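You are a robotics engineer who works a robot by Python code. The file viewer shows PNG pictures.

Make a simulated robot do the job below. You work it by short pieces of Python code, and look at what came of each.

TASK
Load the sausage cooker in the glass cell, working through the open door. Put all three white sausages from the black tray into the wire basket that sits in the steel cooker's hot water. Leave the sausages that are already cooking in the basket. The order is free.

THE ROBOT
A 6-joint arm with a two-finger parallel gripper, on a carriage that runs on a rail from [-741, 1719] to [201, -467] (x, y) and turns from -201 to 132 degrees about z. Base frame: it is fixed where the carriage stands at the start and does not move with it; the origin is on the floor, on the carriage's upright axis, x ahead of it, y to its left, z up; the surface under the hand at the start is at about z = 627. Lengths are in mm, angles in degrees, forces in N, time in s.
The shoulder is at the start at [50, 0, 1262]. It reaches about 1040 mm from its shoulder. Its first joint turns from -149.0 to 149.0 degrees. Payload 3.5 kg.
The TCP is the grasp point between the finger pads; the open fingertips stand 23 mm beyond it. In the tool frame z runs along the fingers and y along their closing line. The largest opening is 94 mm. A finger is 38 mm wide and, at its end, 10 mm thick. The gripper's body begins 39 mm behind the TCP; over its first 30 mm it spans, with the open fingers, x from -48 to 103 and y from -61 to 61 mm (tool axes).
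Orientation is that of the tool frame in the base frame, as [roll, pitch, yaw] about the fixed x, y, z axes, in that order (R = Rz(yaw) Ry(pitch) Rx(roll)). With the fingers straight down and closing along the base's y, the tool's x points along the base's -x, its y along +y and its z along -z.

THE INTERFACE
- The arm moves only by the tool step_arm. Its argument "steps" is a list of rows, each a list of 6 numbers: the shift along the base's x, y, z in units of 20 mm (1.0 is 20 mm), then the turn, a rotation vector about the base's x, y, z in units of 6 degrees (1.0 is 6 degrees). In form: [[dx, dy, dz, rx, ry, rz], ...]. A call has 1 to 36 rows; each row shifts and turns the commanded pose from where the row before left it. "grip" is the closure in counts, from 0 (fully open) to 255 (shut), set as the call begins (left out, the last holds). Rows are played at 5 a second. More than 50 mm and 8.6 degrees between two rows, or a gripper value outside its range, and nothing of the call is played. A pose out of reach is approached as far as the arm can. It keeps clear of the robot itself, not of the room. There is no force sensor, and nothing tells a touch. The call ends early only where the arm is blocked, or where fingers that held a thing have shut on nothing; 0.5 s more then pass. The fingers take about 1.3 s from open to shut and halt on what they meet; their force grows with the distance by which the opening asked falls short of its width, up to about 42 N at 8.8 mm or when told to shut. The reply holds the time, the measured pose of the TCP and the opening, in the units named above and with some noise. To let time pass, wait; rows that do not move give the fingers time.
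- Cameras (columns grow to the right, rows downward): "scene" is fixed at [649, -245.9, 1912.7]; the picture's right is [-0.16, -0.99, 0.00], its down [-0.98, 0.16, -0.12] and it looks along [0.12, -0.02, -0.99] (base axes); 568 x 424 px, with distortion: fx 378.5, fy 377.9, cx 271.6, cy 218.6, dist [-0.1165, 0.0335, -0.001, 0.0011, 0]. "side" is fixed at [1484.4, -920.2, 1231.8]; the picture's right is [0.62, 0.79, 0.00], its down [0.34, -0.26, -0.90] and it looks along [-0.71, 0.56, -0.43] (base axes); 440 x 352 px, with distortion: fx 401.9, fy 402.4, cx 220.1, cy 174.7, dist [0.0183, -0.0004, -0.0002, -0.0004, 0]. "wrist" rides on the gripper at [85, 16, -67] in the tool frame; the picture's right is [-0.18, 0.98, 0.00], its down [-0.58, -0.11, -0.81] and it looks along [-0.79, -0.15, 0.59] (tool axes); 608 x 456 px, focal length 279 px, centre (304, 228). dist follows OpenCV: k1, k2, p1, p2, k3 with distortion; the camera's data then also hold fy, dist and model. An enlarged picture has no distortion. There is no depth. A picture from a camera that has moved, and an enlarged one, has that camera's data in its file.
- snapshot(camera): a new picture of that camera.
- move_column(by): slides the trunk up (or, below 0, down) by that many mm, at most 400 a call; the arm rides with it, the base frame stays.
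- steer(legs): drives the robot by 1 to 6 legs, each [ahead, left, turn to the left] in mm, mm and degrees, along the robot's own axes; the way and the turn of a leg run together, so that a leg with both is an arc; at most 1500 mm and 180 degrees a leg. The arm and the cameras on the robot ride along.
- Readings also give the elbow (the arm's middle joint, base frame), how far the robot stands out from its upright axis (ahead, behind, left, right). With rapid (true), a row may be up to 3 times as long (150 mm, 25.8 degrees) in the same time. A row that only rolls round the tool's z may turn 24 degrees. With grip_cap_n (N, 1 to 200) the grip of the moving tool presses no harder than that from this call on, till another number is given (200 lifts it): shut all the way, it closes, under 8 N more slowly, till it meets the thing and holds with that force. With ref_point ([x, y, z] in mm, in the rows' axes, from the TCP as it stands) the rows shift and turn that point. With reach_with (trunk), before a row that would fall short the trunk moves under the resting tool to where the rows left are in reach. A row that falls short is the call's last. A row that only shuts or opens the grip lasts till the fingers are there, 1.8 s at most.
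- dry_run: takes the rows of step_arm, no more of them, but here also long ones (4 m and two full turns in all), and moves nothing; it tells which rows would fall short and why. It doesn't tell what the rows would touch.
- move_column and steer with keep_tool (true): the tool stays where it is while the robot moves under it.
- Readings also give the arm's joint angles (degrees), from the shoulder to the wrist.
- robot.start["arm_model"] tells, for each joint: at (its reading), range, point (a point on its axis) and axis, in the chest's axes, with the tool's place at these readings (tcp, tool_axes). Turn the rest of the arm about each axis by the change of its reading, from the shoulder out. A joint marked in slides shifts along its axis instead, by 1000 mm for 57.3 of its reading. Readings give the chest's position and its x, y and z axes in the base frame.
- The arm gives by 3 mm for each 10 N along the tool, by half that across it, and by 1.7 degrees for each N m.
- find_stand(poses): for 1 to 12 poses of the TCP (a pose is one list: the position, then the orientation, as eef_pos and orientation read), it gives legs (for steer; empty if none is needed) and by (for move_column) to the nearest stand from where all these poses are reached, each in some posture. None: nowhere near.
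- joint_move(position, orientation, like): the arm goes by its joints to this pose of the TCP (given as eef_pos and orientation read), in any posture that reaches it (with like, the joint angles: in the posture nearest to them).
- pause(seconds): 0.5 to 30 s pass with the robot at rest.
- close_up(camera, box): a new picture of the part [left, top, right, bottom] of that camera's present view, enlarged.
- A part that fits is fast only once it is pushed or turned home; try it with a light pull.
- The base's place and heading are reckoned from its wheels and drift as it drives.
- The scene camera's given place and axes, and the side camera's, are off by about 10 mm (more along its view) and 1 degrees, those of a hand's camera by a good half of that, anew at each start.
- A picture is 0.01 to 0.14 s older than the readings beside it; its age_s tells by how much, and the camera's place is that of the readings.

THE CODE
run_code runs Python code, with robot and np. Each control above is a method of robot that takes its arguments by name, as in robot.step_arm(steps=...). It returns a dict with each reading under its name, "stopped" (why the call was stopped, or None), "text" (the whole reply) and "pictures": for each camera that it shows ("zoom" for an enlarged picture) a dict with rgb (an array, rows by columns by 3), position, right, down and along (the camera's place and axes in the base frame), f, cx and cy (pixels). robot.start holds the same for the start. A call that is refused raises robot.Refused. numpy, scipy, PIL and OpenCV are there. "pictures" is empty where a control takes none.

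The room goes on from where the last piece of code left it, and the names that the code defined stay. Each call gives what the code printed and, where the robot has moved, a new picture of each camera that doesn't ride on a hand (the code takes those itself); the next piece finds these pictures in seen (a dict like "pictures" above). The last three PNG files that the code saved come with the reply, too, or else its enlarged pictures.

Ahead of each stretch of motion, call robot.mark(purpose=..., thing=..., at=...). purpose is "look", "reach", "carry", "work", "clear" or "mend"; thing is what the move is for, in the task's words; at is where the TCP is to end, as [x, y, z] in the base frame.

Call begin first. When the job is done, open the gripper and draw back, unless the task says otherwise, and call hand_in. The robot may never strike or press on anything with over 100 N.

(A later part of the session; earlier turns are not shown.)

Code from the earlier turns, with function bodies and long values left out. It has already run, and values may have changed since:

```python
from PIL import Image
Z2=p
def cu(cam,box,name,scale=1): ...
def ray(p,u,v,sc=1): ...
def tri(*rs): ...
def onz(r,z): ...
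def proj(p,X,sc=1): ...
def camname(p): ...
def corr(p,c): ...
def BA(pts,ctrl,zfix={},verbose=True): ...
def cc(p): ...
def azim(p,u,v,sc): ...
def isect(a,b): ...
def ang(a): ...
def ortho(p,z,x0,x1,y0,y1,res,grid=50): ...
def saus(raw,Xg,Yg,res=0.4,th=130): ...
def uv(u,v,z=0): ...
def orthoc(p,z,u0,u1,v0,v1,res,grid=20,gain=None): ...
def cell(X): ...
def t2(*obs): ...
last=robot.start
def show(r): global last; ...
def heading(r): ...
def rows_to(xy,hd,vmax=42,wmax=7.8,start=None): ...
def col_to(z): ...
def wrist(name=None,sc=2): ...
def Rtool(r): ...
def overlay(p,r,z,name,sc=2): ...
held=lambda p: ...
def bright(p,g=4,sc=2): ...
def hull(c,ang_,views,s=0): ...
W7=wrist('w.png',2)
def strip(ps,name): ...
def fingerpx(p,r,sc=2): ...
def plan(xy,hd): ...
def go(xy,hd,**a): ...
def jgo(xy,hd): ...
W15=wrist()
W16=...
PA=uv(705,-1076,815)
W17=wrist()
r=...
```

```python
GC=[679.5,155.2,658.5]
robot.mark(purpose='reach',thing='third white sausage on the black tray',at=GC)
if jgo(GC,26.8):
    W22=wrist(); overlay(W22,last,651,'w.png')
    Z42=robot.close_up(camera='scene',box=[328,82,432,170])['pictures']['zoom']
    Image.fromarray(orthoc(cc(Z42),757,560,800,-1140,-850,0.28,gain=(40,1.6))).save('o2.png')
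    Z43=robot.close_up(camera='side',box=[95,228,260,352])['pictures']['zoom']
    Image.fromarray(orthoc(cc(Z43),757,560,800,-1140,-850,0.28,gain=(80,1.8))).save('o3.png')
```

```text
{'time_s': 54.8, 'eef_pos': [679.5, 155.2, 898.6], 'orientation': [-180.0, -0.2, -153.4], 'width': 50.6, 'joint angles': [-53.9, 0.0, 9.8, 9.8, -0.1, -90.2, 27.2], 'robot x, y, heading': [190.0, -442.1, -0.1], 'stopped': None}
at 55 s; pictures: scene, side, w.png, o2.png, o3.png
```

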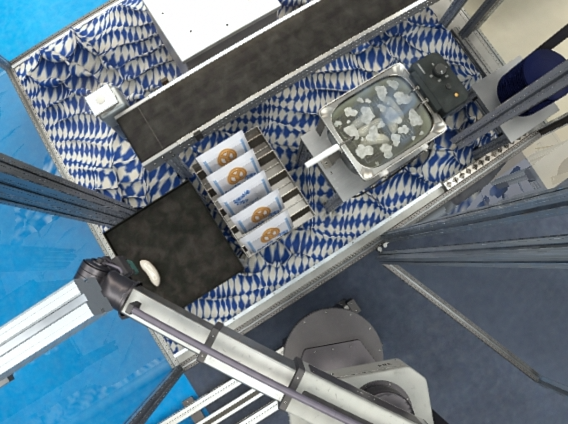

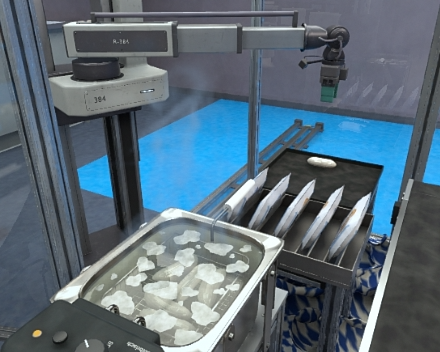

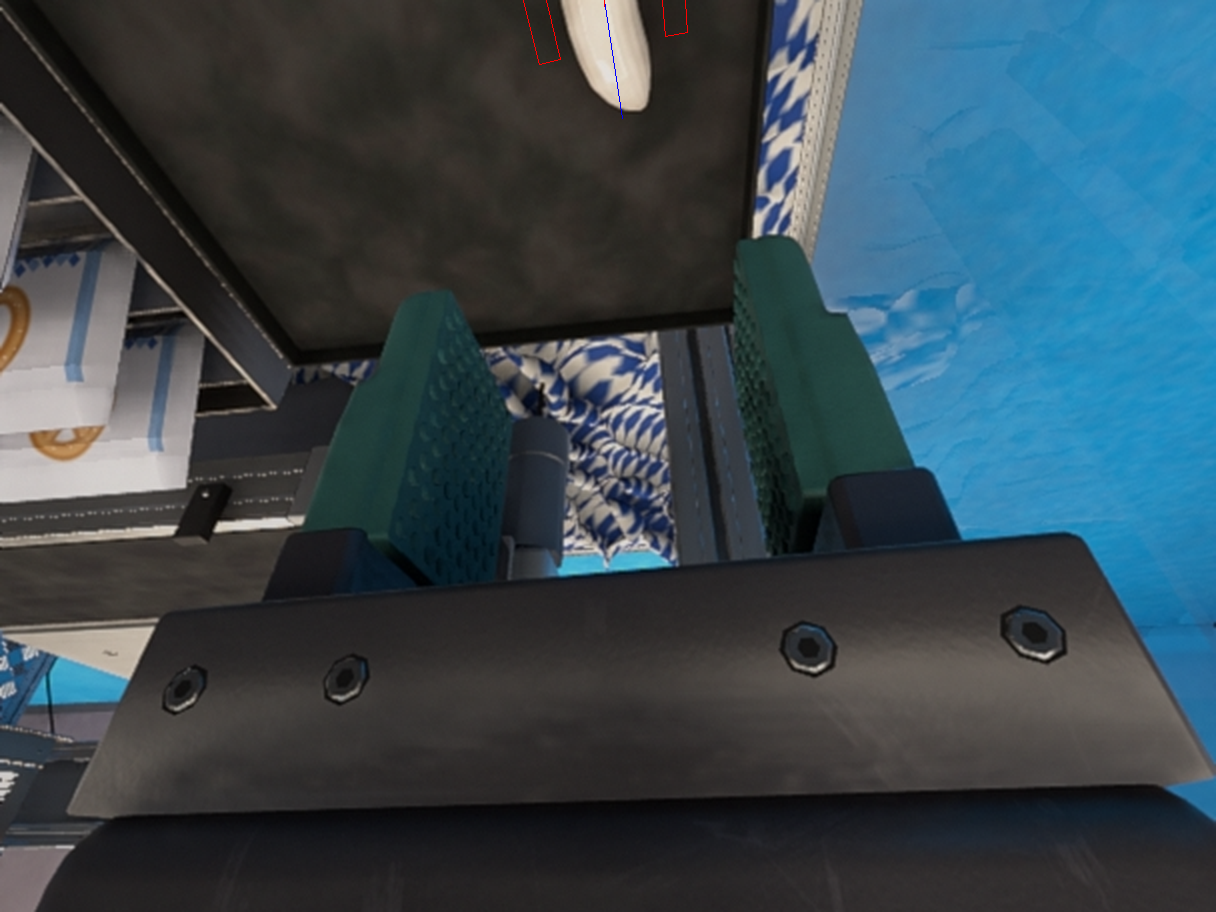

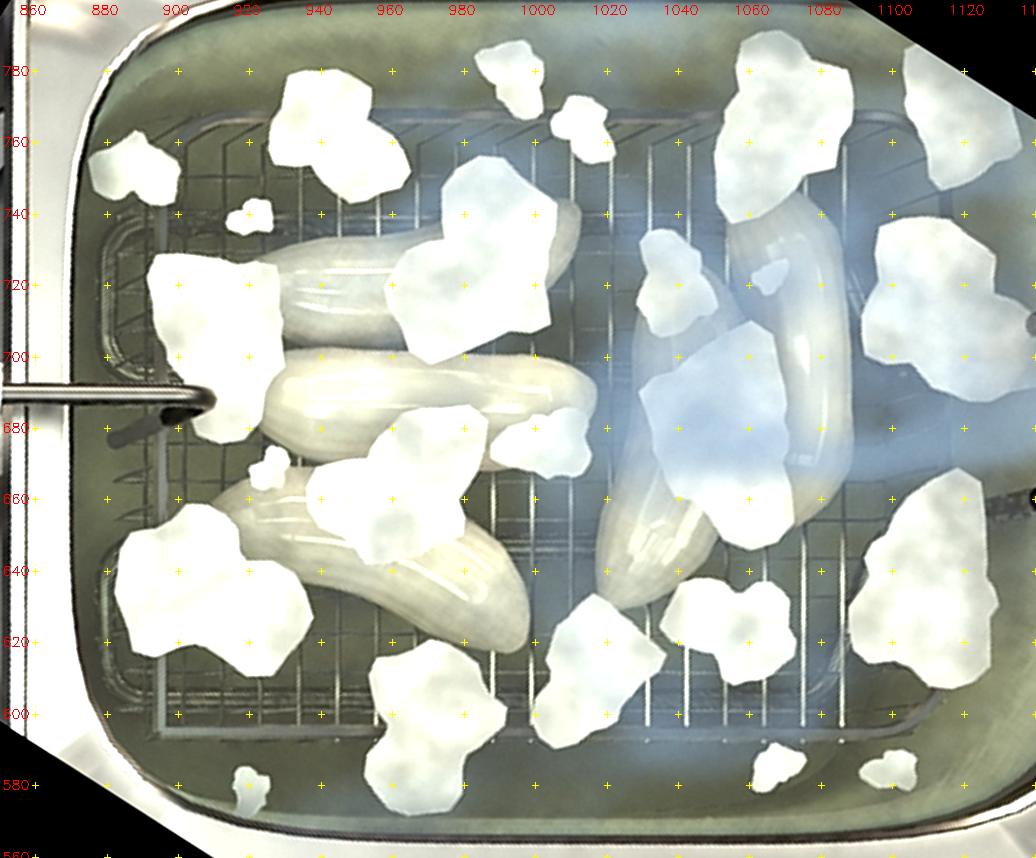

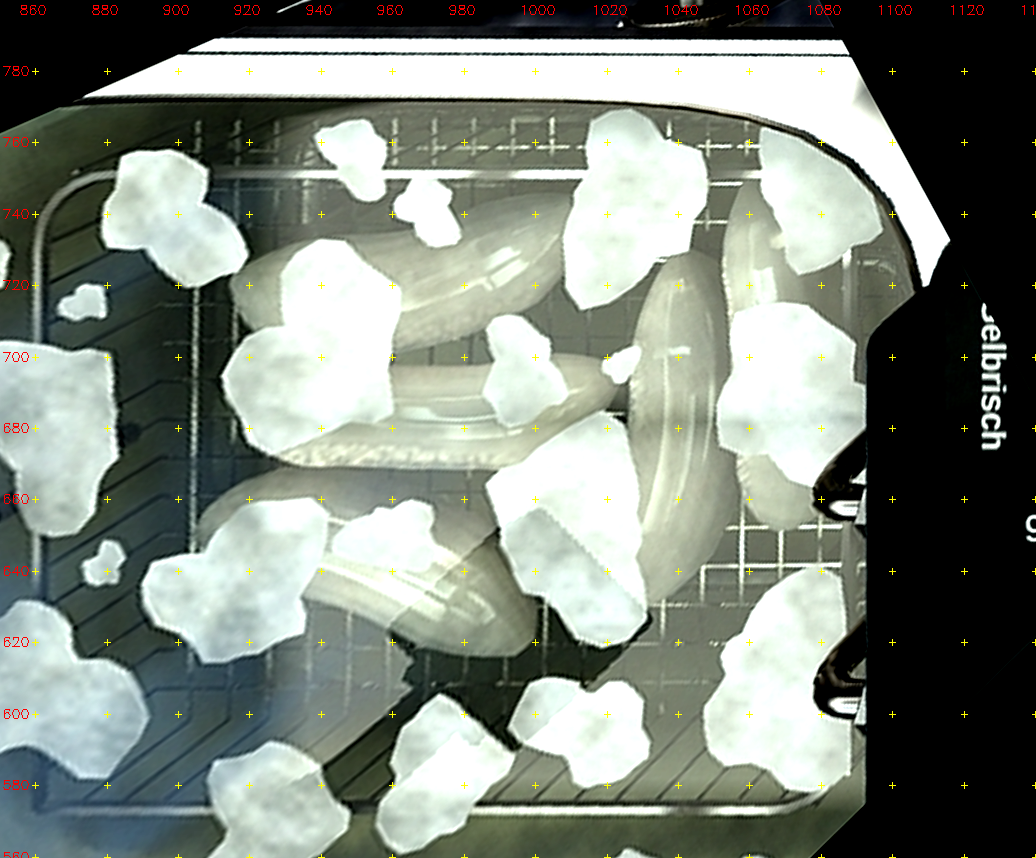

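```python
r=col_to(658.5)
W23=wrist(); overlay(W23,last,651,'w.png')
if r['stopped'] is None and abs(r['eef_pos'][2]-658.5)<3.5:
    r=robot.step_arm(steps=[[0,0,0,0,0,0]],grip=209); show(r)
    W24=wrist(); strip((W7,W16,W24),'b.png')
    Z44=cu('side',[284,132,358,190],'a.png',2)
```

```text
{'time_s': 57.8, 'eef_pos': [679.8, 156.2, 658.2], 'orientation': [-180.0, -0.2, -153.4], 'width': 50.6, 'joint angles': [-53.8, 0.0, 9.8, 9.8, 0.0, -90.2, 27.1], 'robot x, y, heading': [190.0, -442.1, -0.1], 'stopped': None}
{'time_s': 58.8, 'eef_pos': [678.7, 156.3, 660.2], 'orientation': [-180.0, -0.2, -153.4], 'width': 20.0, 'joint angles': [-53.8, 0.0, 9.8, 9.8, 0.0, -90.2, 27.1], 'robot x, y, heading': [190.0, -442.1, -0.1], 'stopped': None}
a.png (351, 440, 3) 2397.0 -381.0 256.8
at 59 s; pictures: scene, side, w.png, b.png, a.png
```

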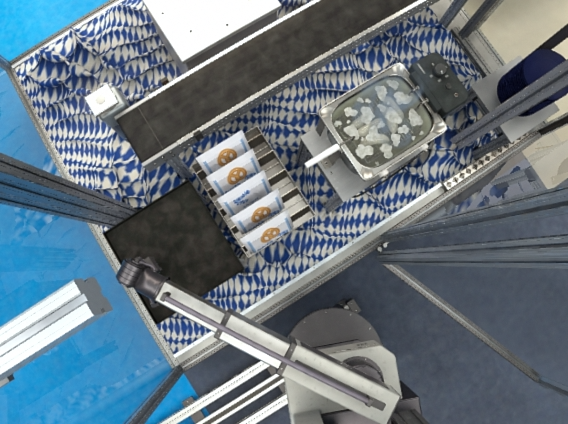

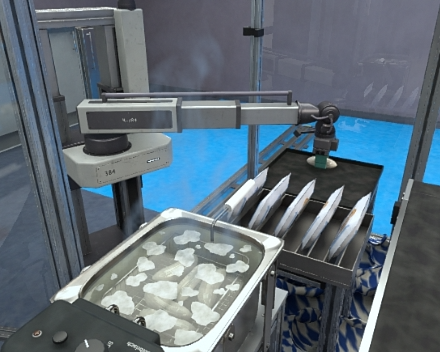

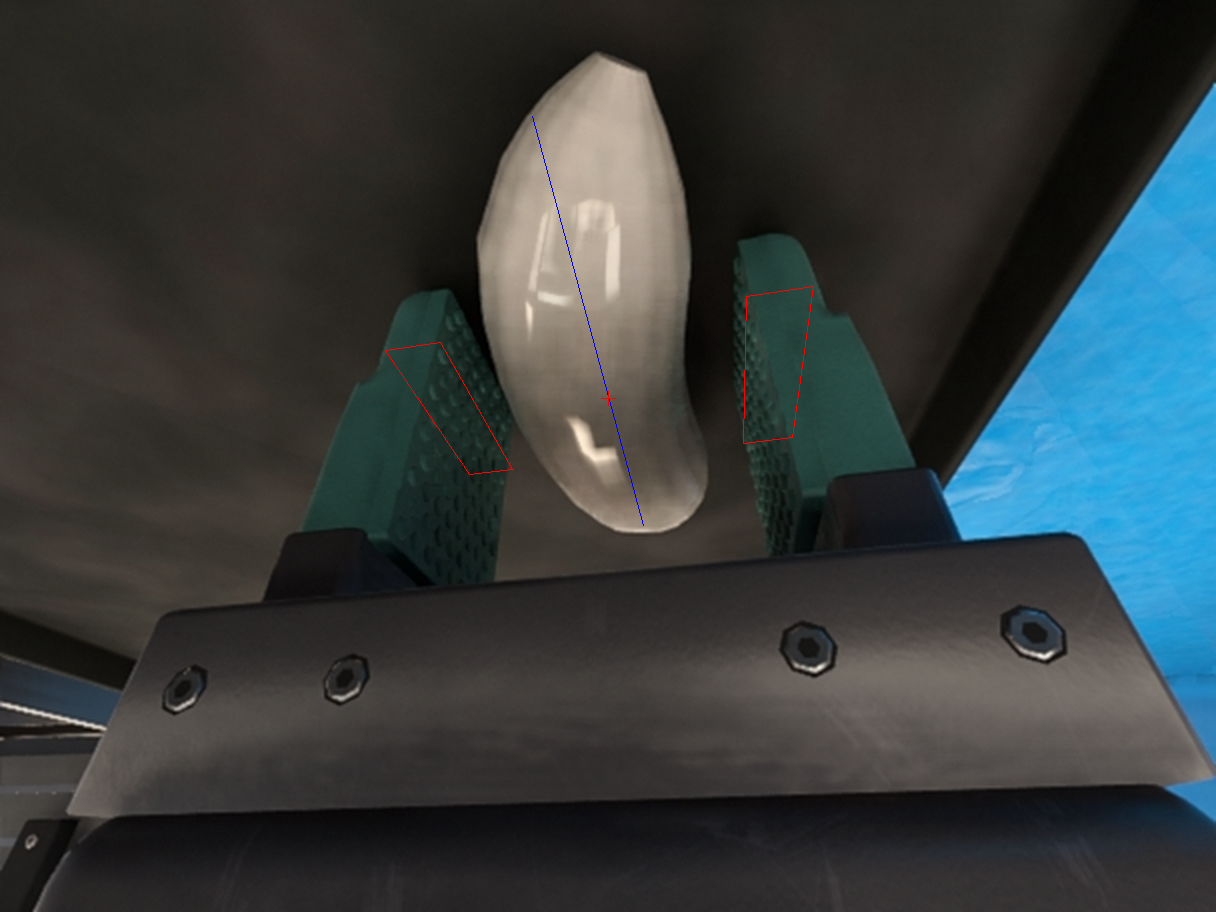

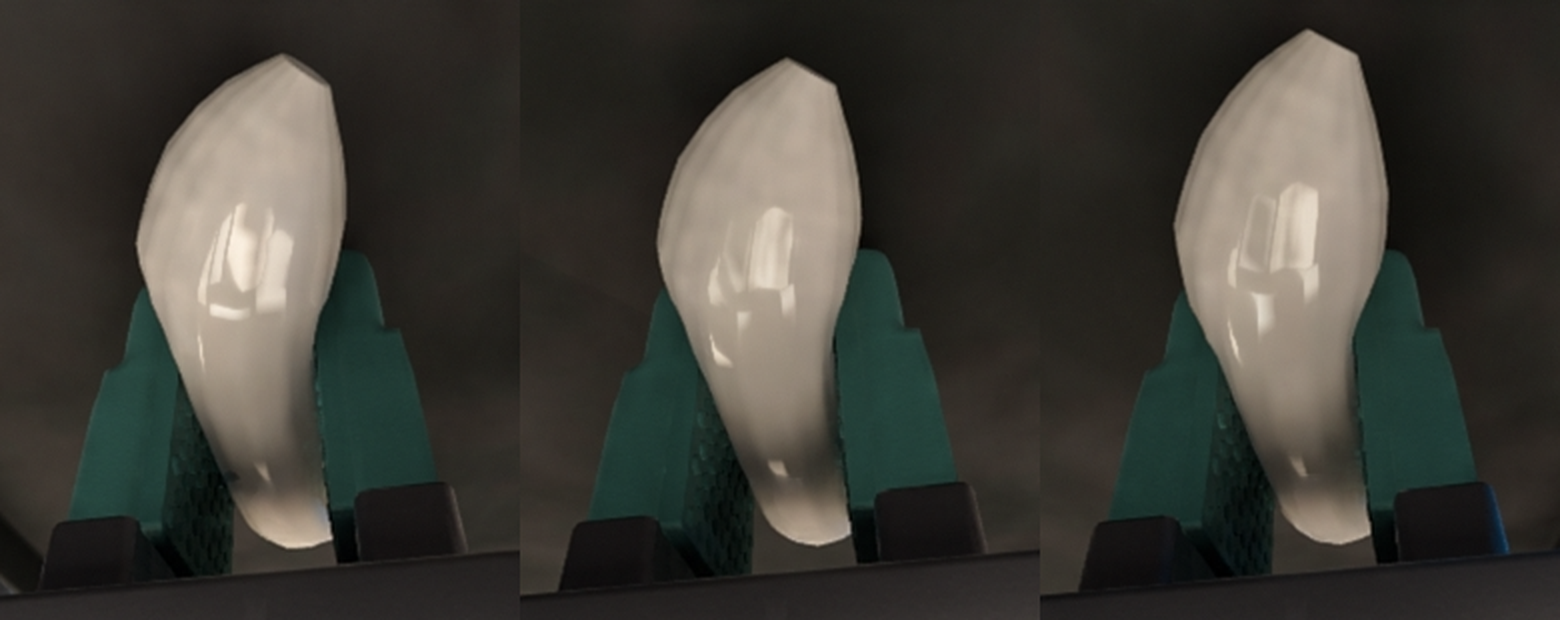

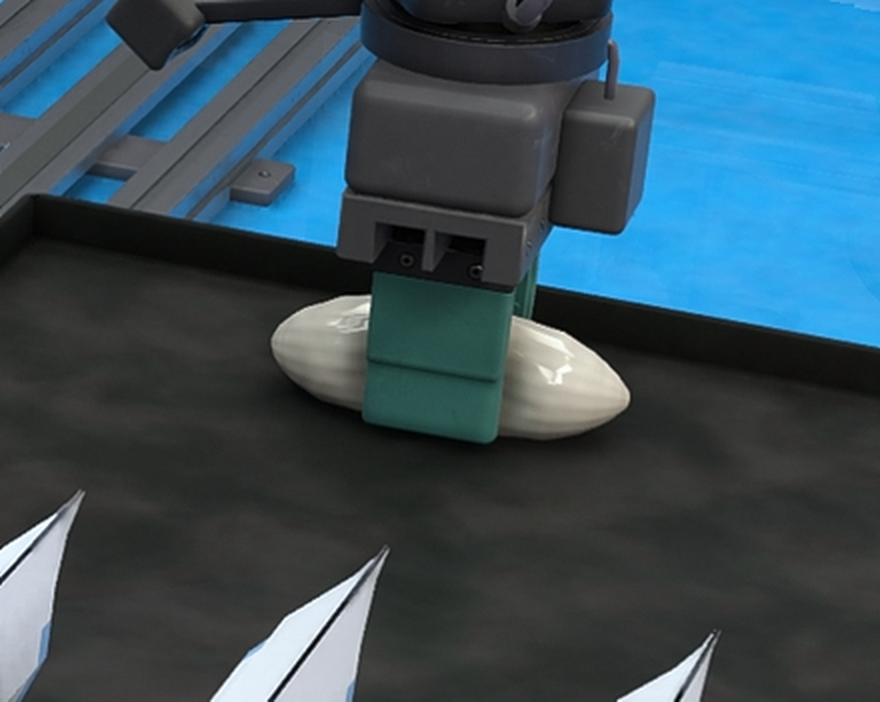

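```python
PD=uv(621,-1052,815)
robot.mark(purpose='carry',thing='third white sausage to the wire basket',at=PD.tolist())
r=col_to(903)
W25=wrist(); print(held(W24),held(W25))
if r['stopped'] is None and r['width']>18.2 and held(W25)>115:
    if jgo(PD,23.3-90+17):
        W26=wrist(); overlay(W26,last,778,'w.png'); strip((W24,W25,W26),'b.png')
        print(cell(np.array(last['eef_pos'])))
        Image.fromarray(orthoc(cc(W26),778,540,740,-1160,-960,0.28,gain=(30,1.4))).save('o2.png')
```

```text
{'time_s': 62.1, 'eef_pos': [680.4, 155.0, 901.4], 'orientation': [-180.0, -0.2, -153.4], 'width': 18.4, 'joint angles': [-53.8, 0.0, 9.8, 9.8, 0.0, -90.2, 27.1], 'robot x, y, heading': [190.0, -442.1, -0.1], 'stopped': None}
140.3422077922078 154.79389610389612
{'time_s': 65.2, 'eef_pos': [986.5, -720.4, 902.2], 'orientation': [180.0, -0.1, 130.4], 'width': 18.4, 'joint angles': [20.4, 0.0, 11.3, 11.3, 0.0, -90.1, 29.2], 'robot x, y, heading': [190.0, -442.1, -0.1], 'stopped': None}
[  621.1 -1051.9   902.2]
at 65 s; pictures: scene, side, w.png, b.png, o2.png
```

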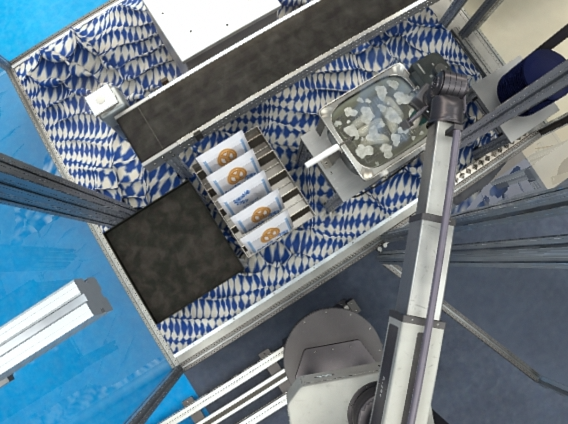

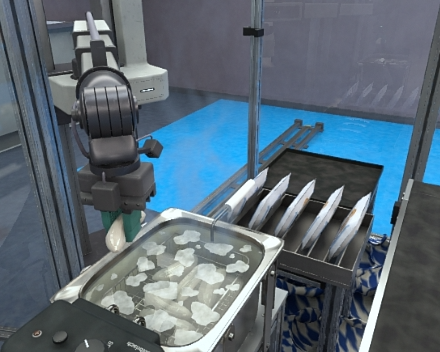

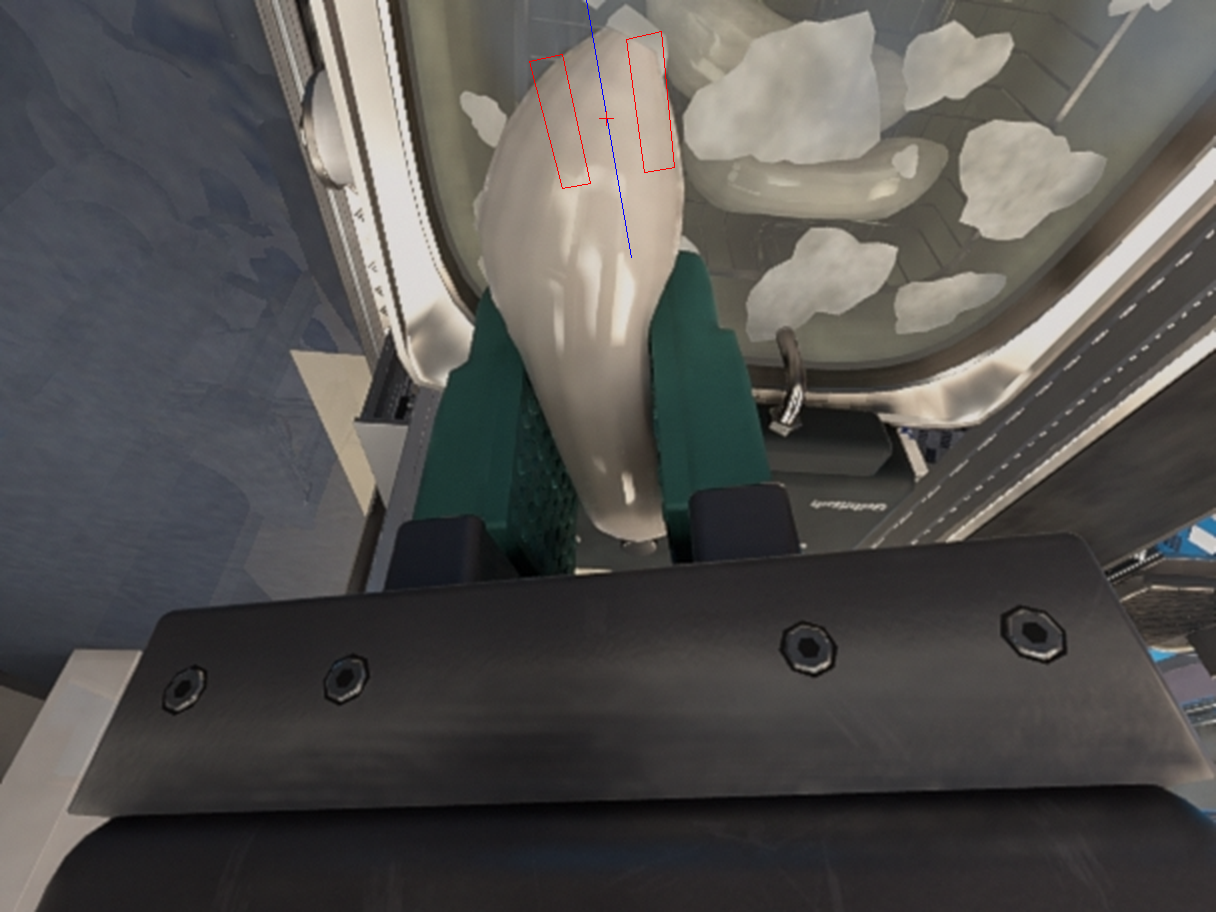

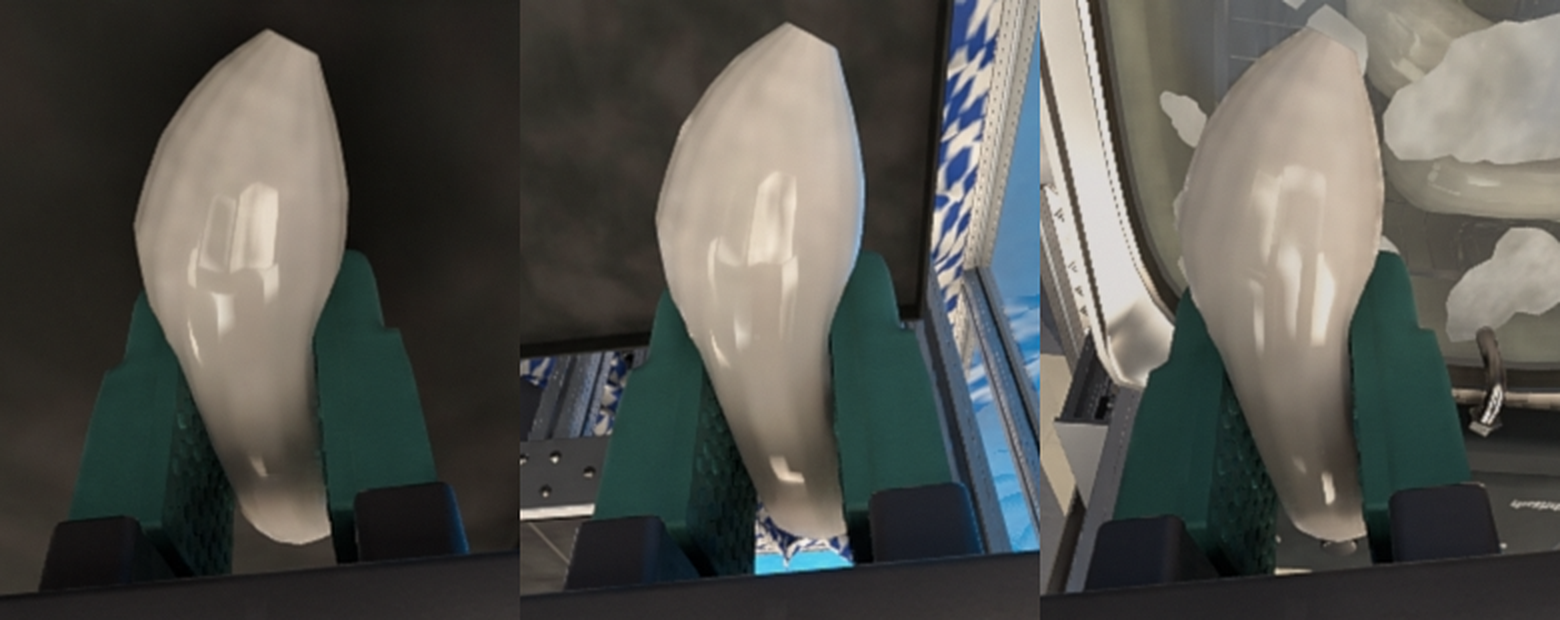

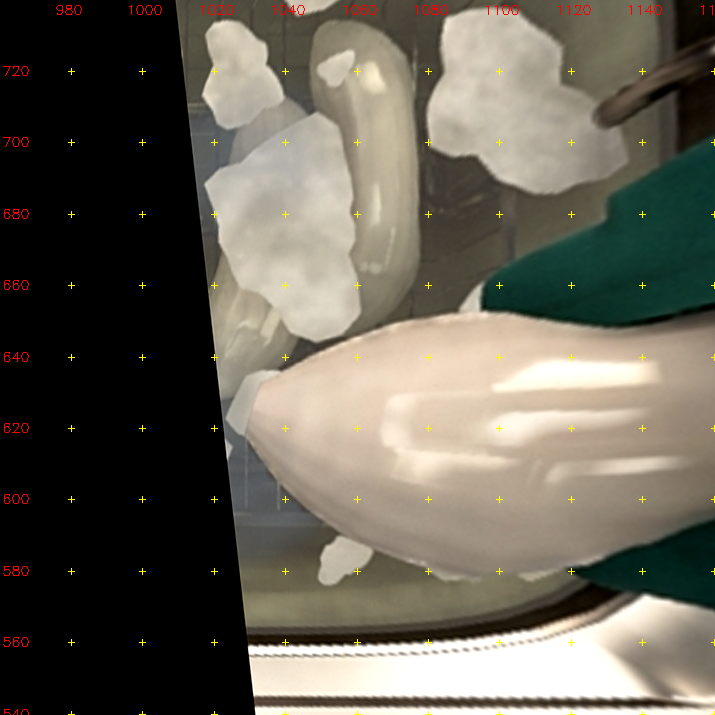

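```python
r=col_to(815)
if r['stopped'] is None and abs(r['eef_pos'][2]-815)<4:
    print(cell(np.array(last['eef_pos'])))
    robot.mark(purpose='clear',thing='third white sausage, in the wire basket',at=[PD[0],PD[1],960])
    r=robot.step_arm(steps=[[0,0,0,0,0,0]],grip=119); show(r)
    W27=wrist('w.png')
    r=col_to(960)
    W28=wrist('w2.png')
Z45=cu('side',[70,192,270,352],'a.png',2.5)
```

```text
{'time_s': 66.5, 'eef_pos': [987.0, -720.1, 813.3], 'orientation': [-179.8, 0.0, 130.5], 'width': 18.4, 'joint angles': [20.4, 0.0, 11.3, 11.3, -0.1, -90.1, 29.2], 'robot x, y, heading': [190.0, -442.1, -0.1], 'stopped': None}
[  621.7 -1051.8   813.3]
{'time_s': 67.6, 'eef_pos': [985.0, -720.8, 814.1], 'orientation': [-179.8, 0.0, 130.5], 'width': 50.3, 'joint angles': [20.4, 0.0, 11.3, 11.3, -0.1, -90.1, 29.2], 'robot x, y, heading': [190.0, -442.1, -0.1], 'stopped': None}
{'time_s': 69.7, 'eef_pos': [986.9, -720.8, 961.3], 'orientation': [-179.8, 0.0, 130.5], 'width': 50.3, 'joint angles': [20.4, 0.0, 11.3, 11.3, -0.1, -90.1, 29.2], 'robot x, y, heading': [190.0, -442.1, -0.1], 'stopped': None}
a.png (351, 440, 3) 885.2 329.7 -38.1
at 70 s; pictures: scene, side, w.png, w2.png, a.png
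```

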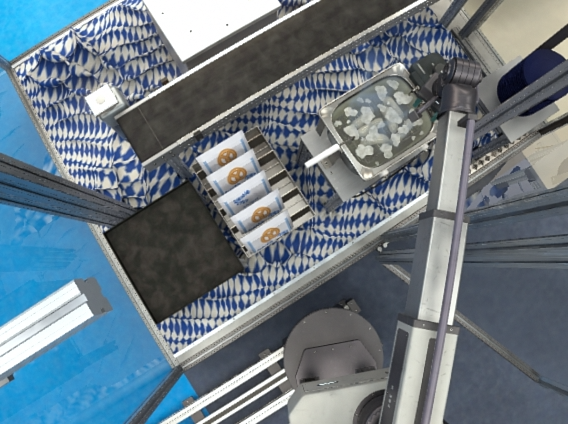

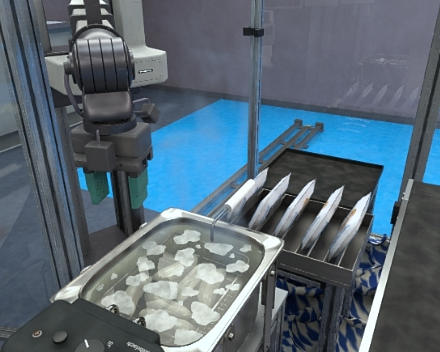

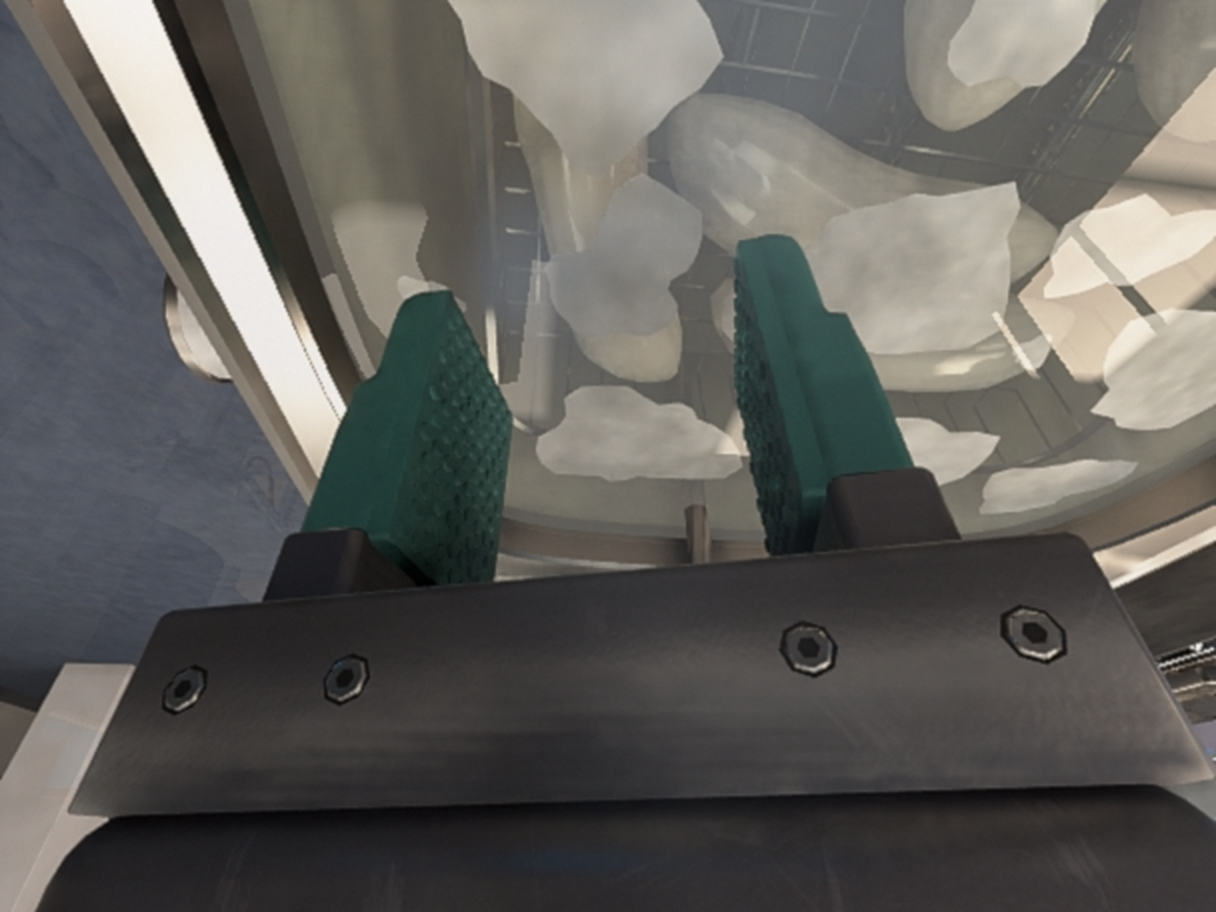

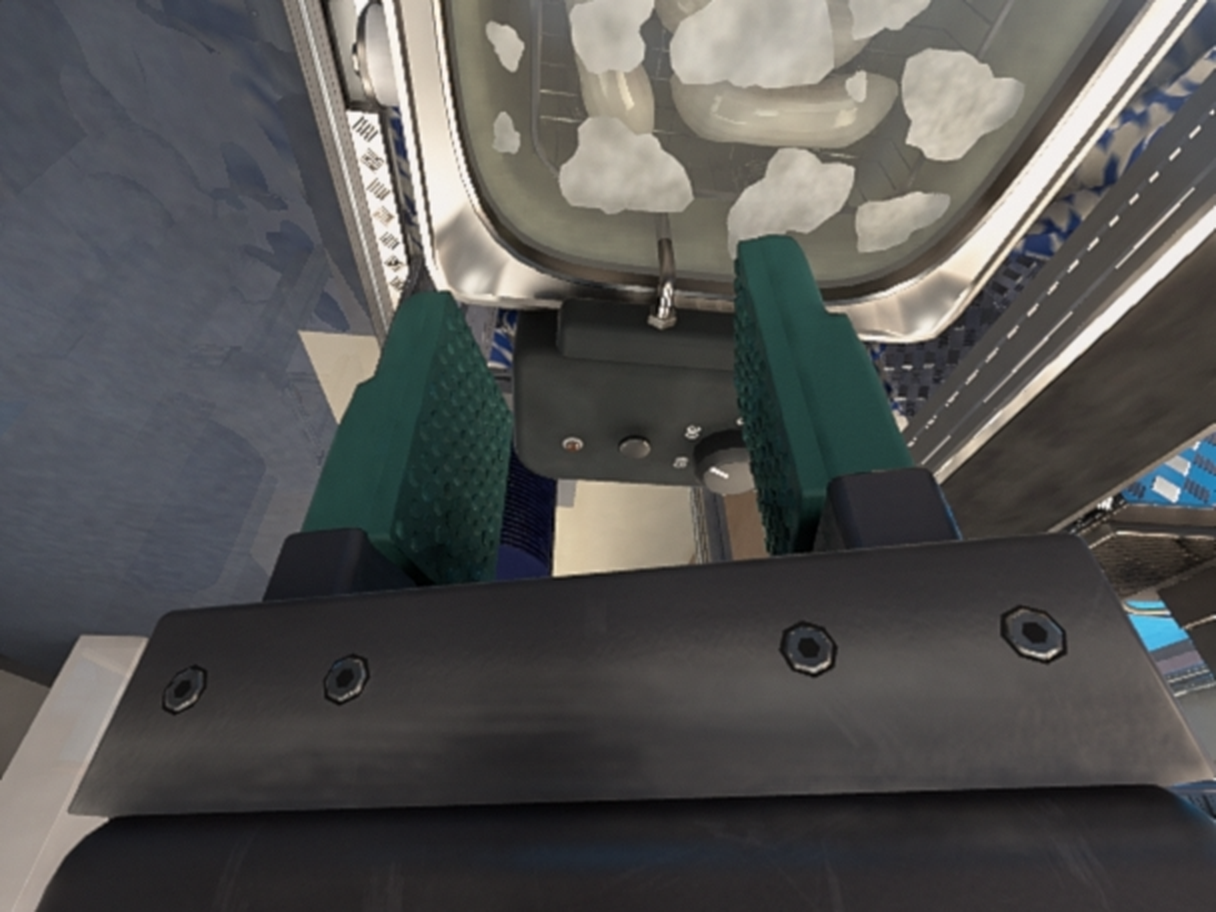

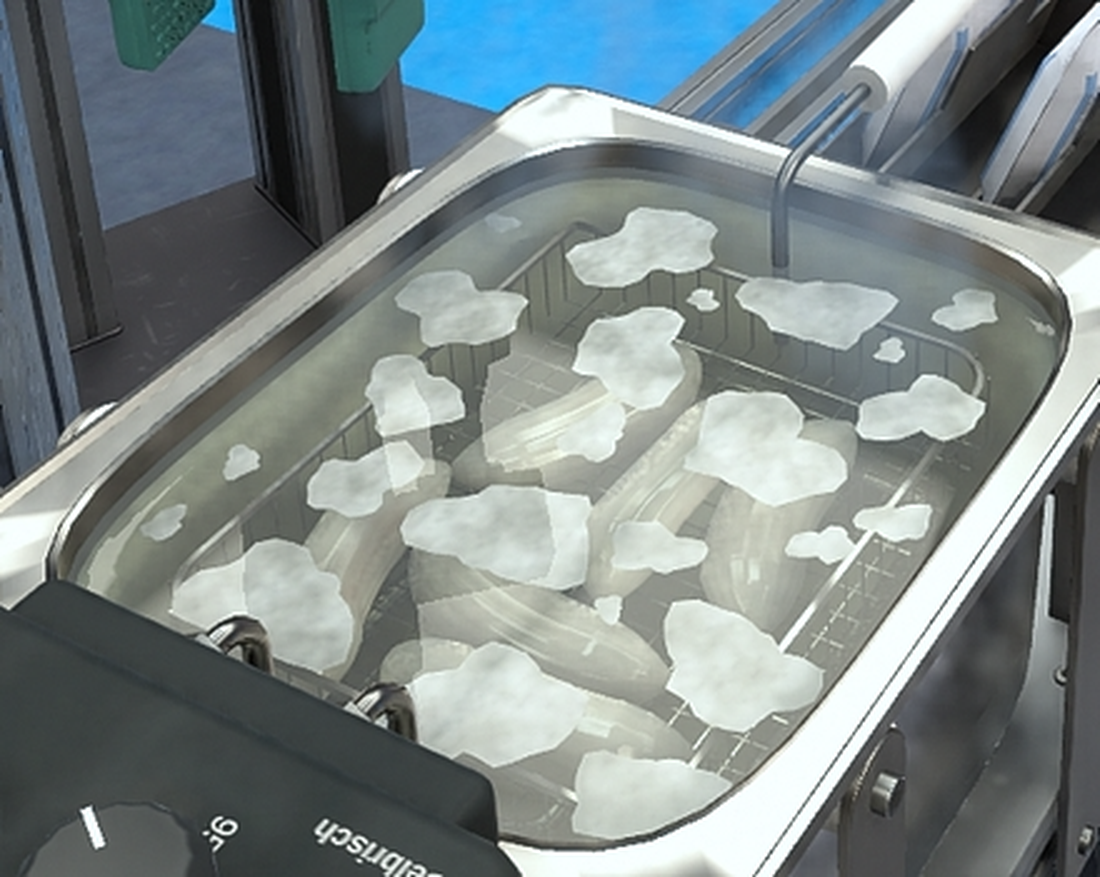

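```python
E=[740,-500,960]
robot.mark(purpose='clear',thing='steel cooker',at=E)
ok=go(E,heading(last),grip=0); print(ok)
Z46=robot.close_up(camera='scene',box=[328,82,432,170])['pictures']['zoom']
Z47=robot.close_up(camera='side',box=[95,228,260,352])['pictures']['zoom']
Image.fromarray(np.hstack([orthoc(cc(Z46),757,560,800,-1140,-850,0.36,gain=(40,1.6)),orthoc(cc(Z47),757,560,800,-1140,-850,0.36,gain=(80,1.8))])).save('o2.png')
Z48=robot.close_up(camera='scene',box=[290,40,490,210])['pictures']['zoom']
Image.fromarray(np.hstack([Z2['rgb'],Z48['rgb']])).resize((1704,632),Image.LANCZOS).save('a.png')
```

```text
9 every row is in reach
{'time_s': 72.0, 'eef_pos': [738.9, -498.5, 961.3], 'orientation': [-179.8, 0.0, 130.5], 'width': 93.8, 'joint angles': [6.2, 0.0, 2.9, 2.9, -0.1, -90.1, 43.4], 'robot x, y, heading': [190.0, -442.1, -0.1], 'stopped': None}
True
at 72 s; pictures: scene, side, o2.png, a.png
```

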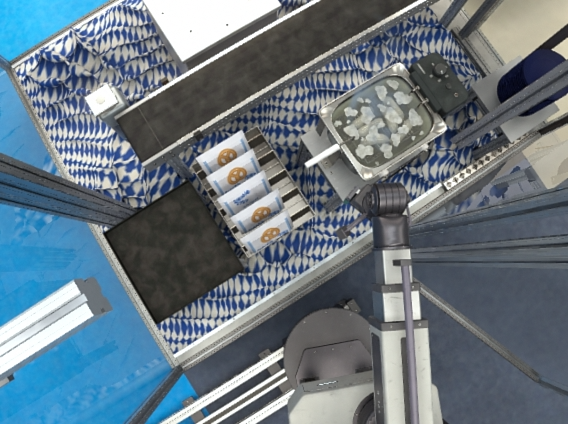

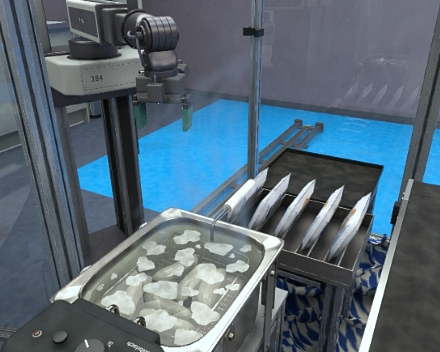

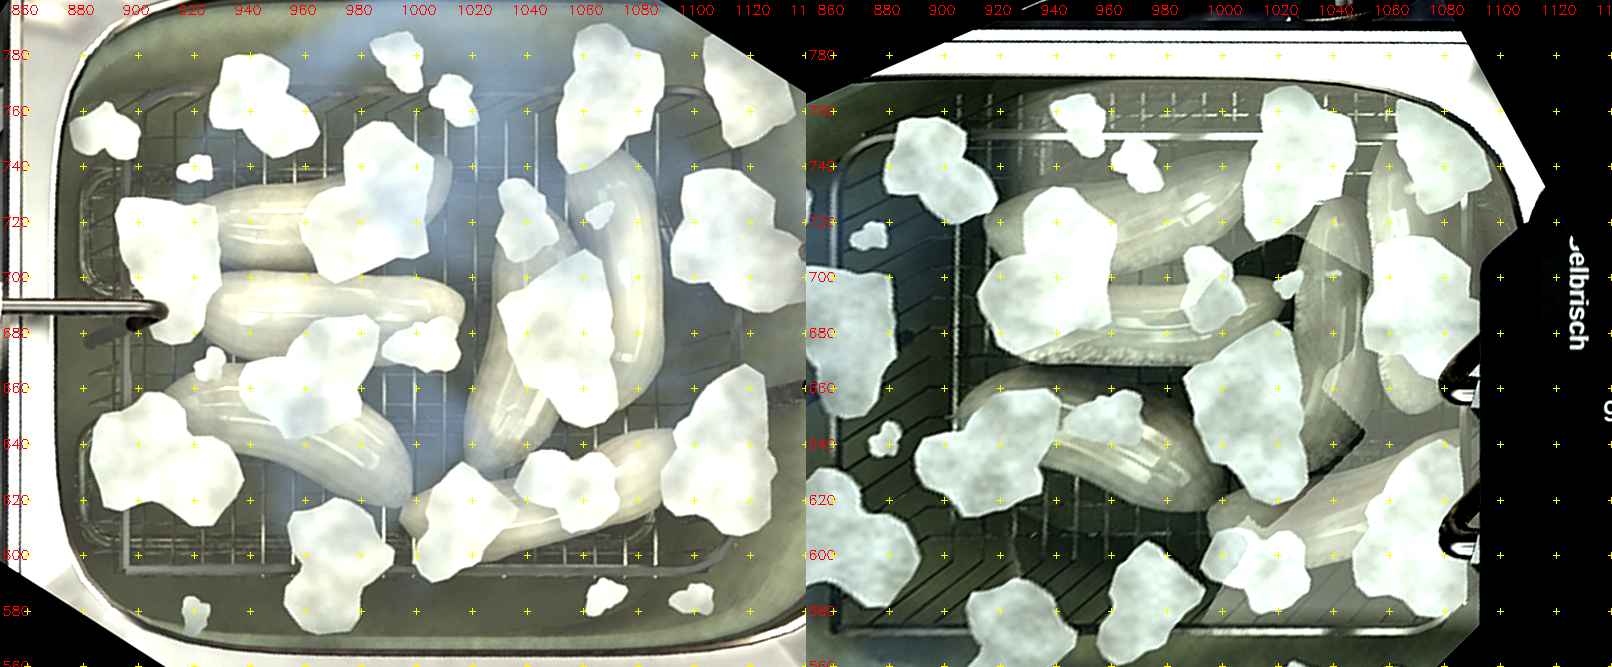

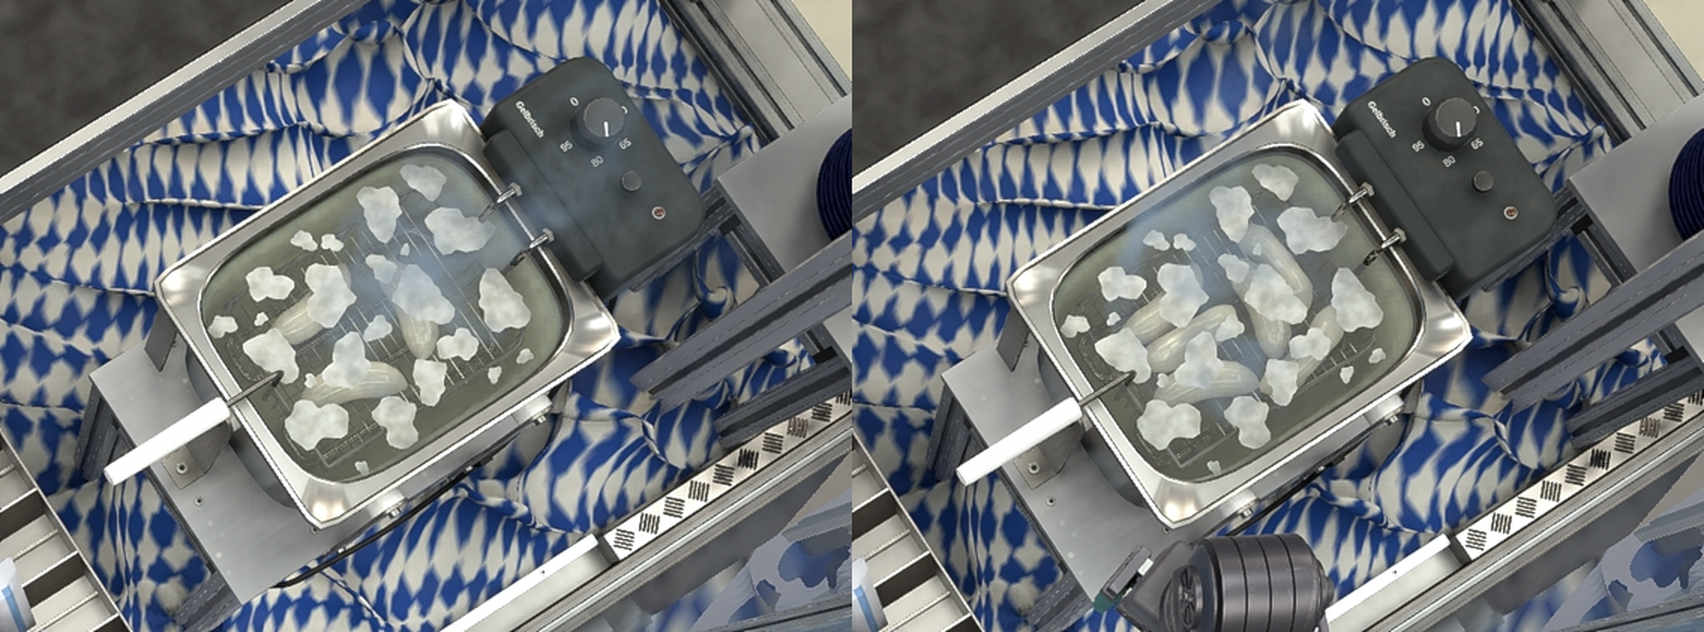

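Request:
hand_in()

```text
Handed in.
```

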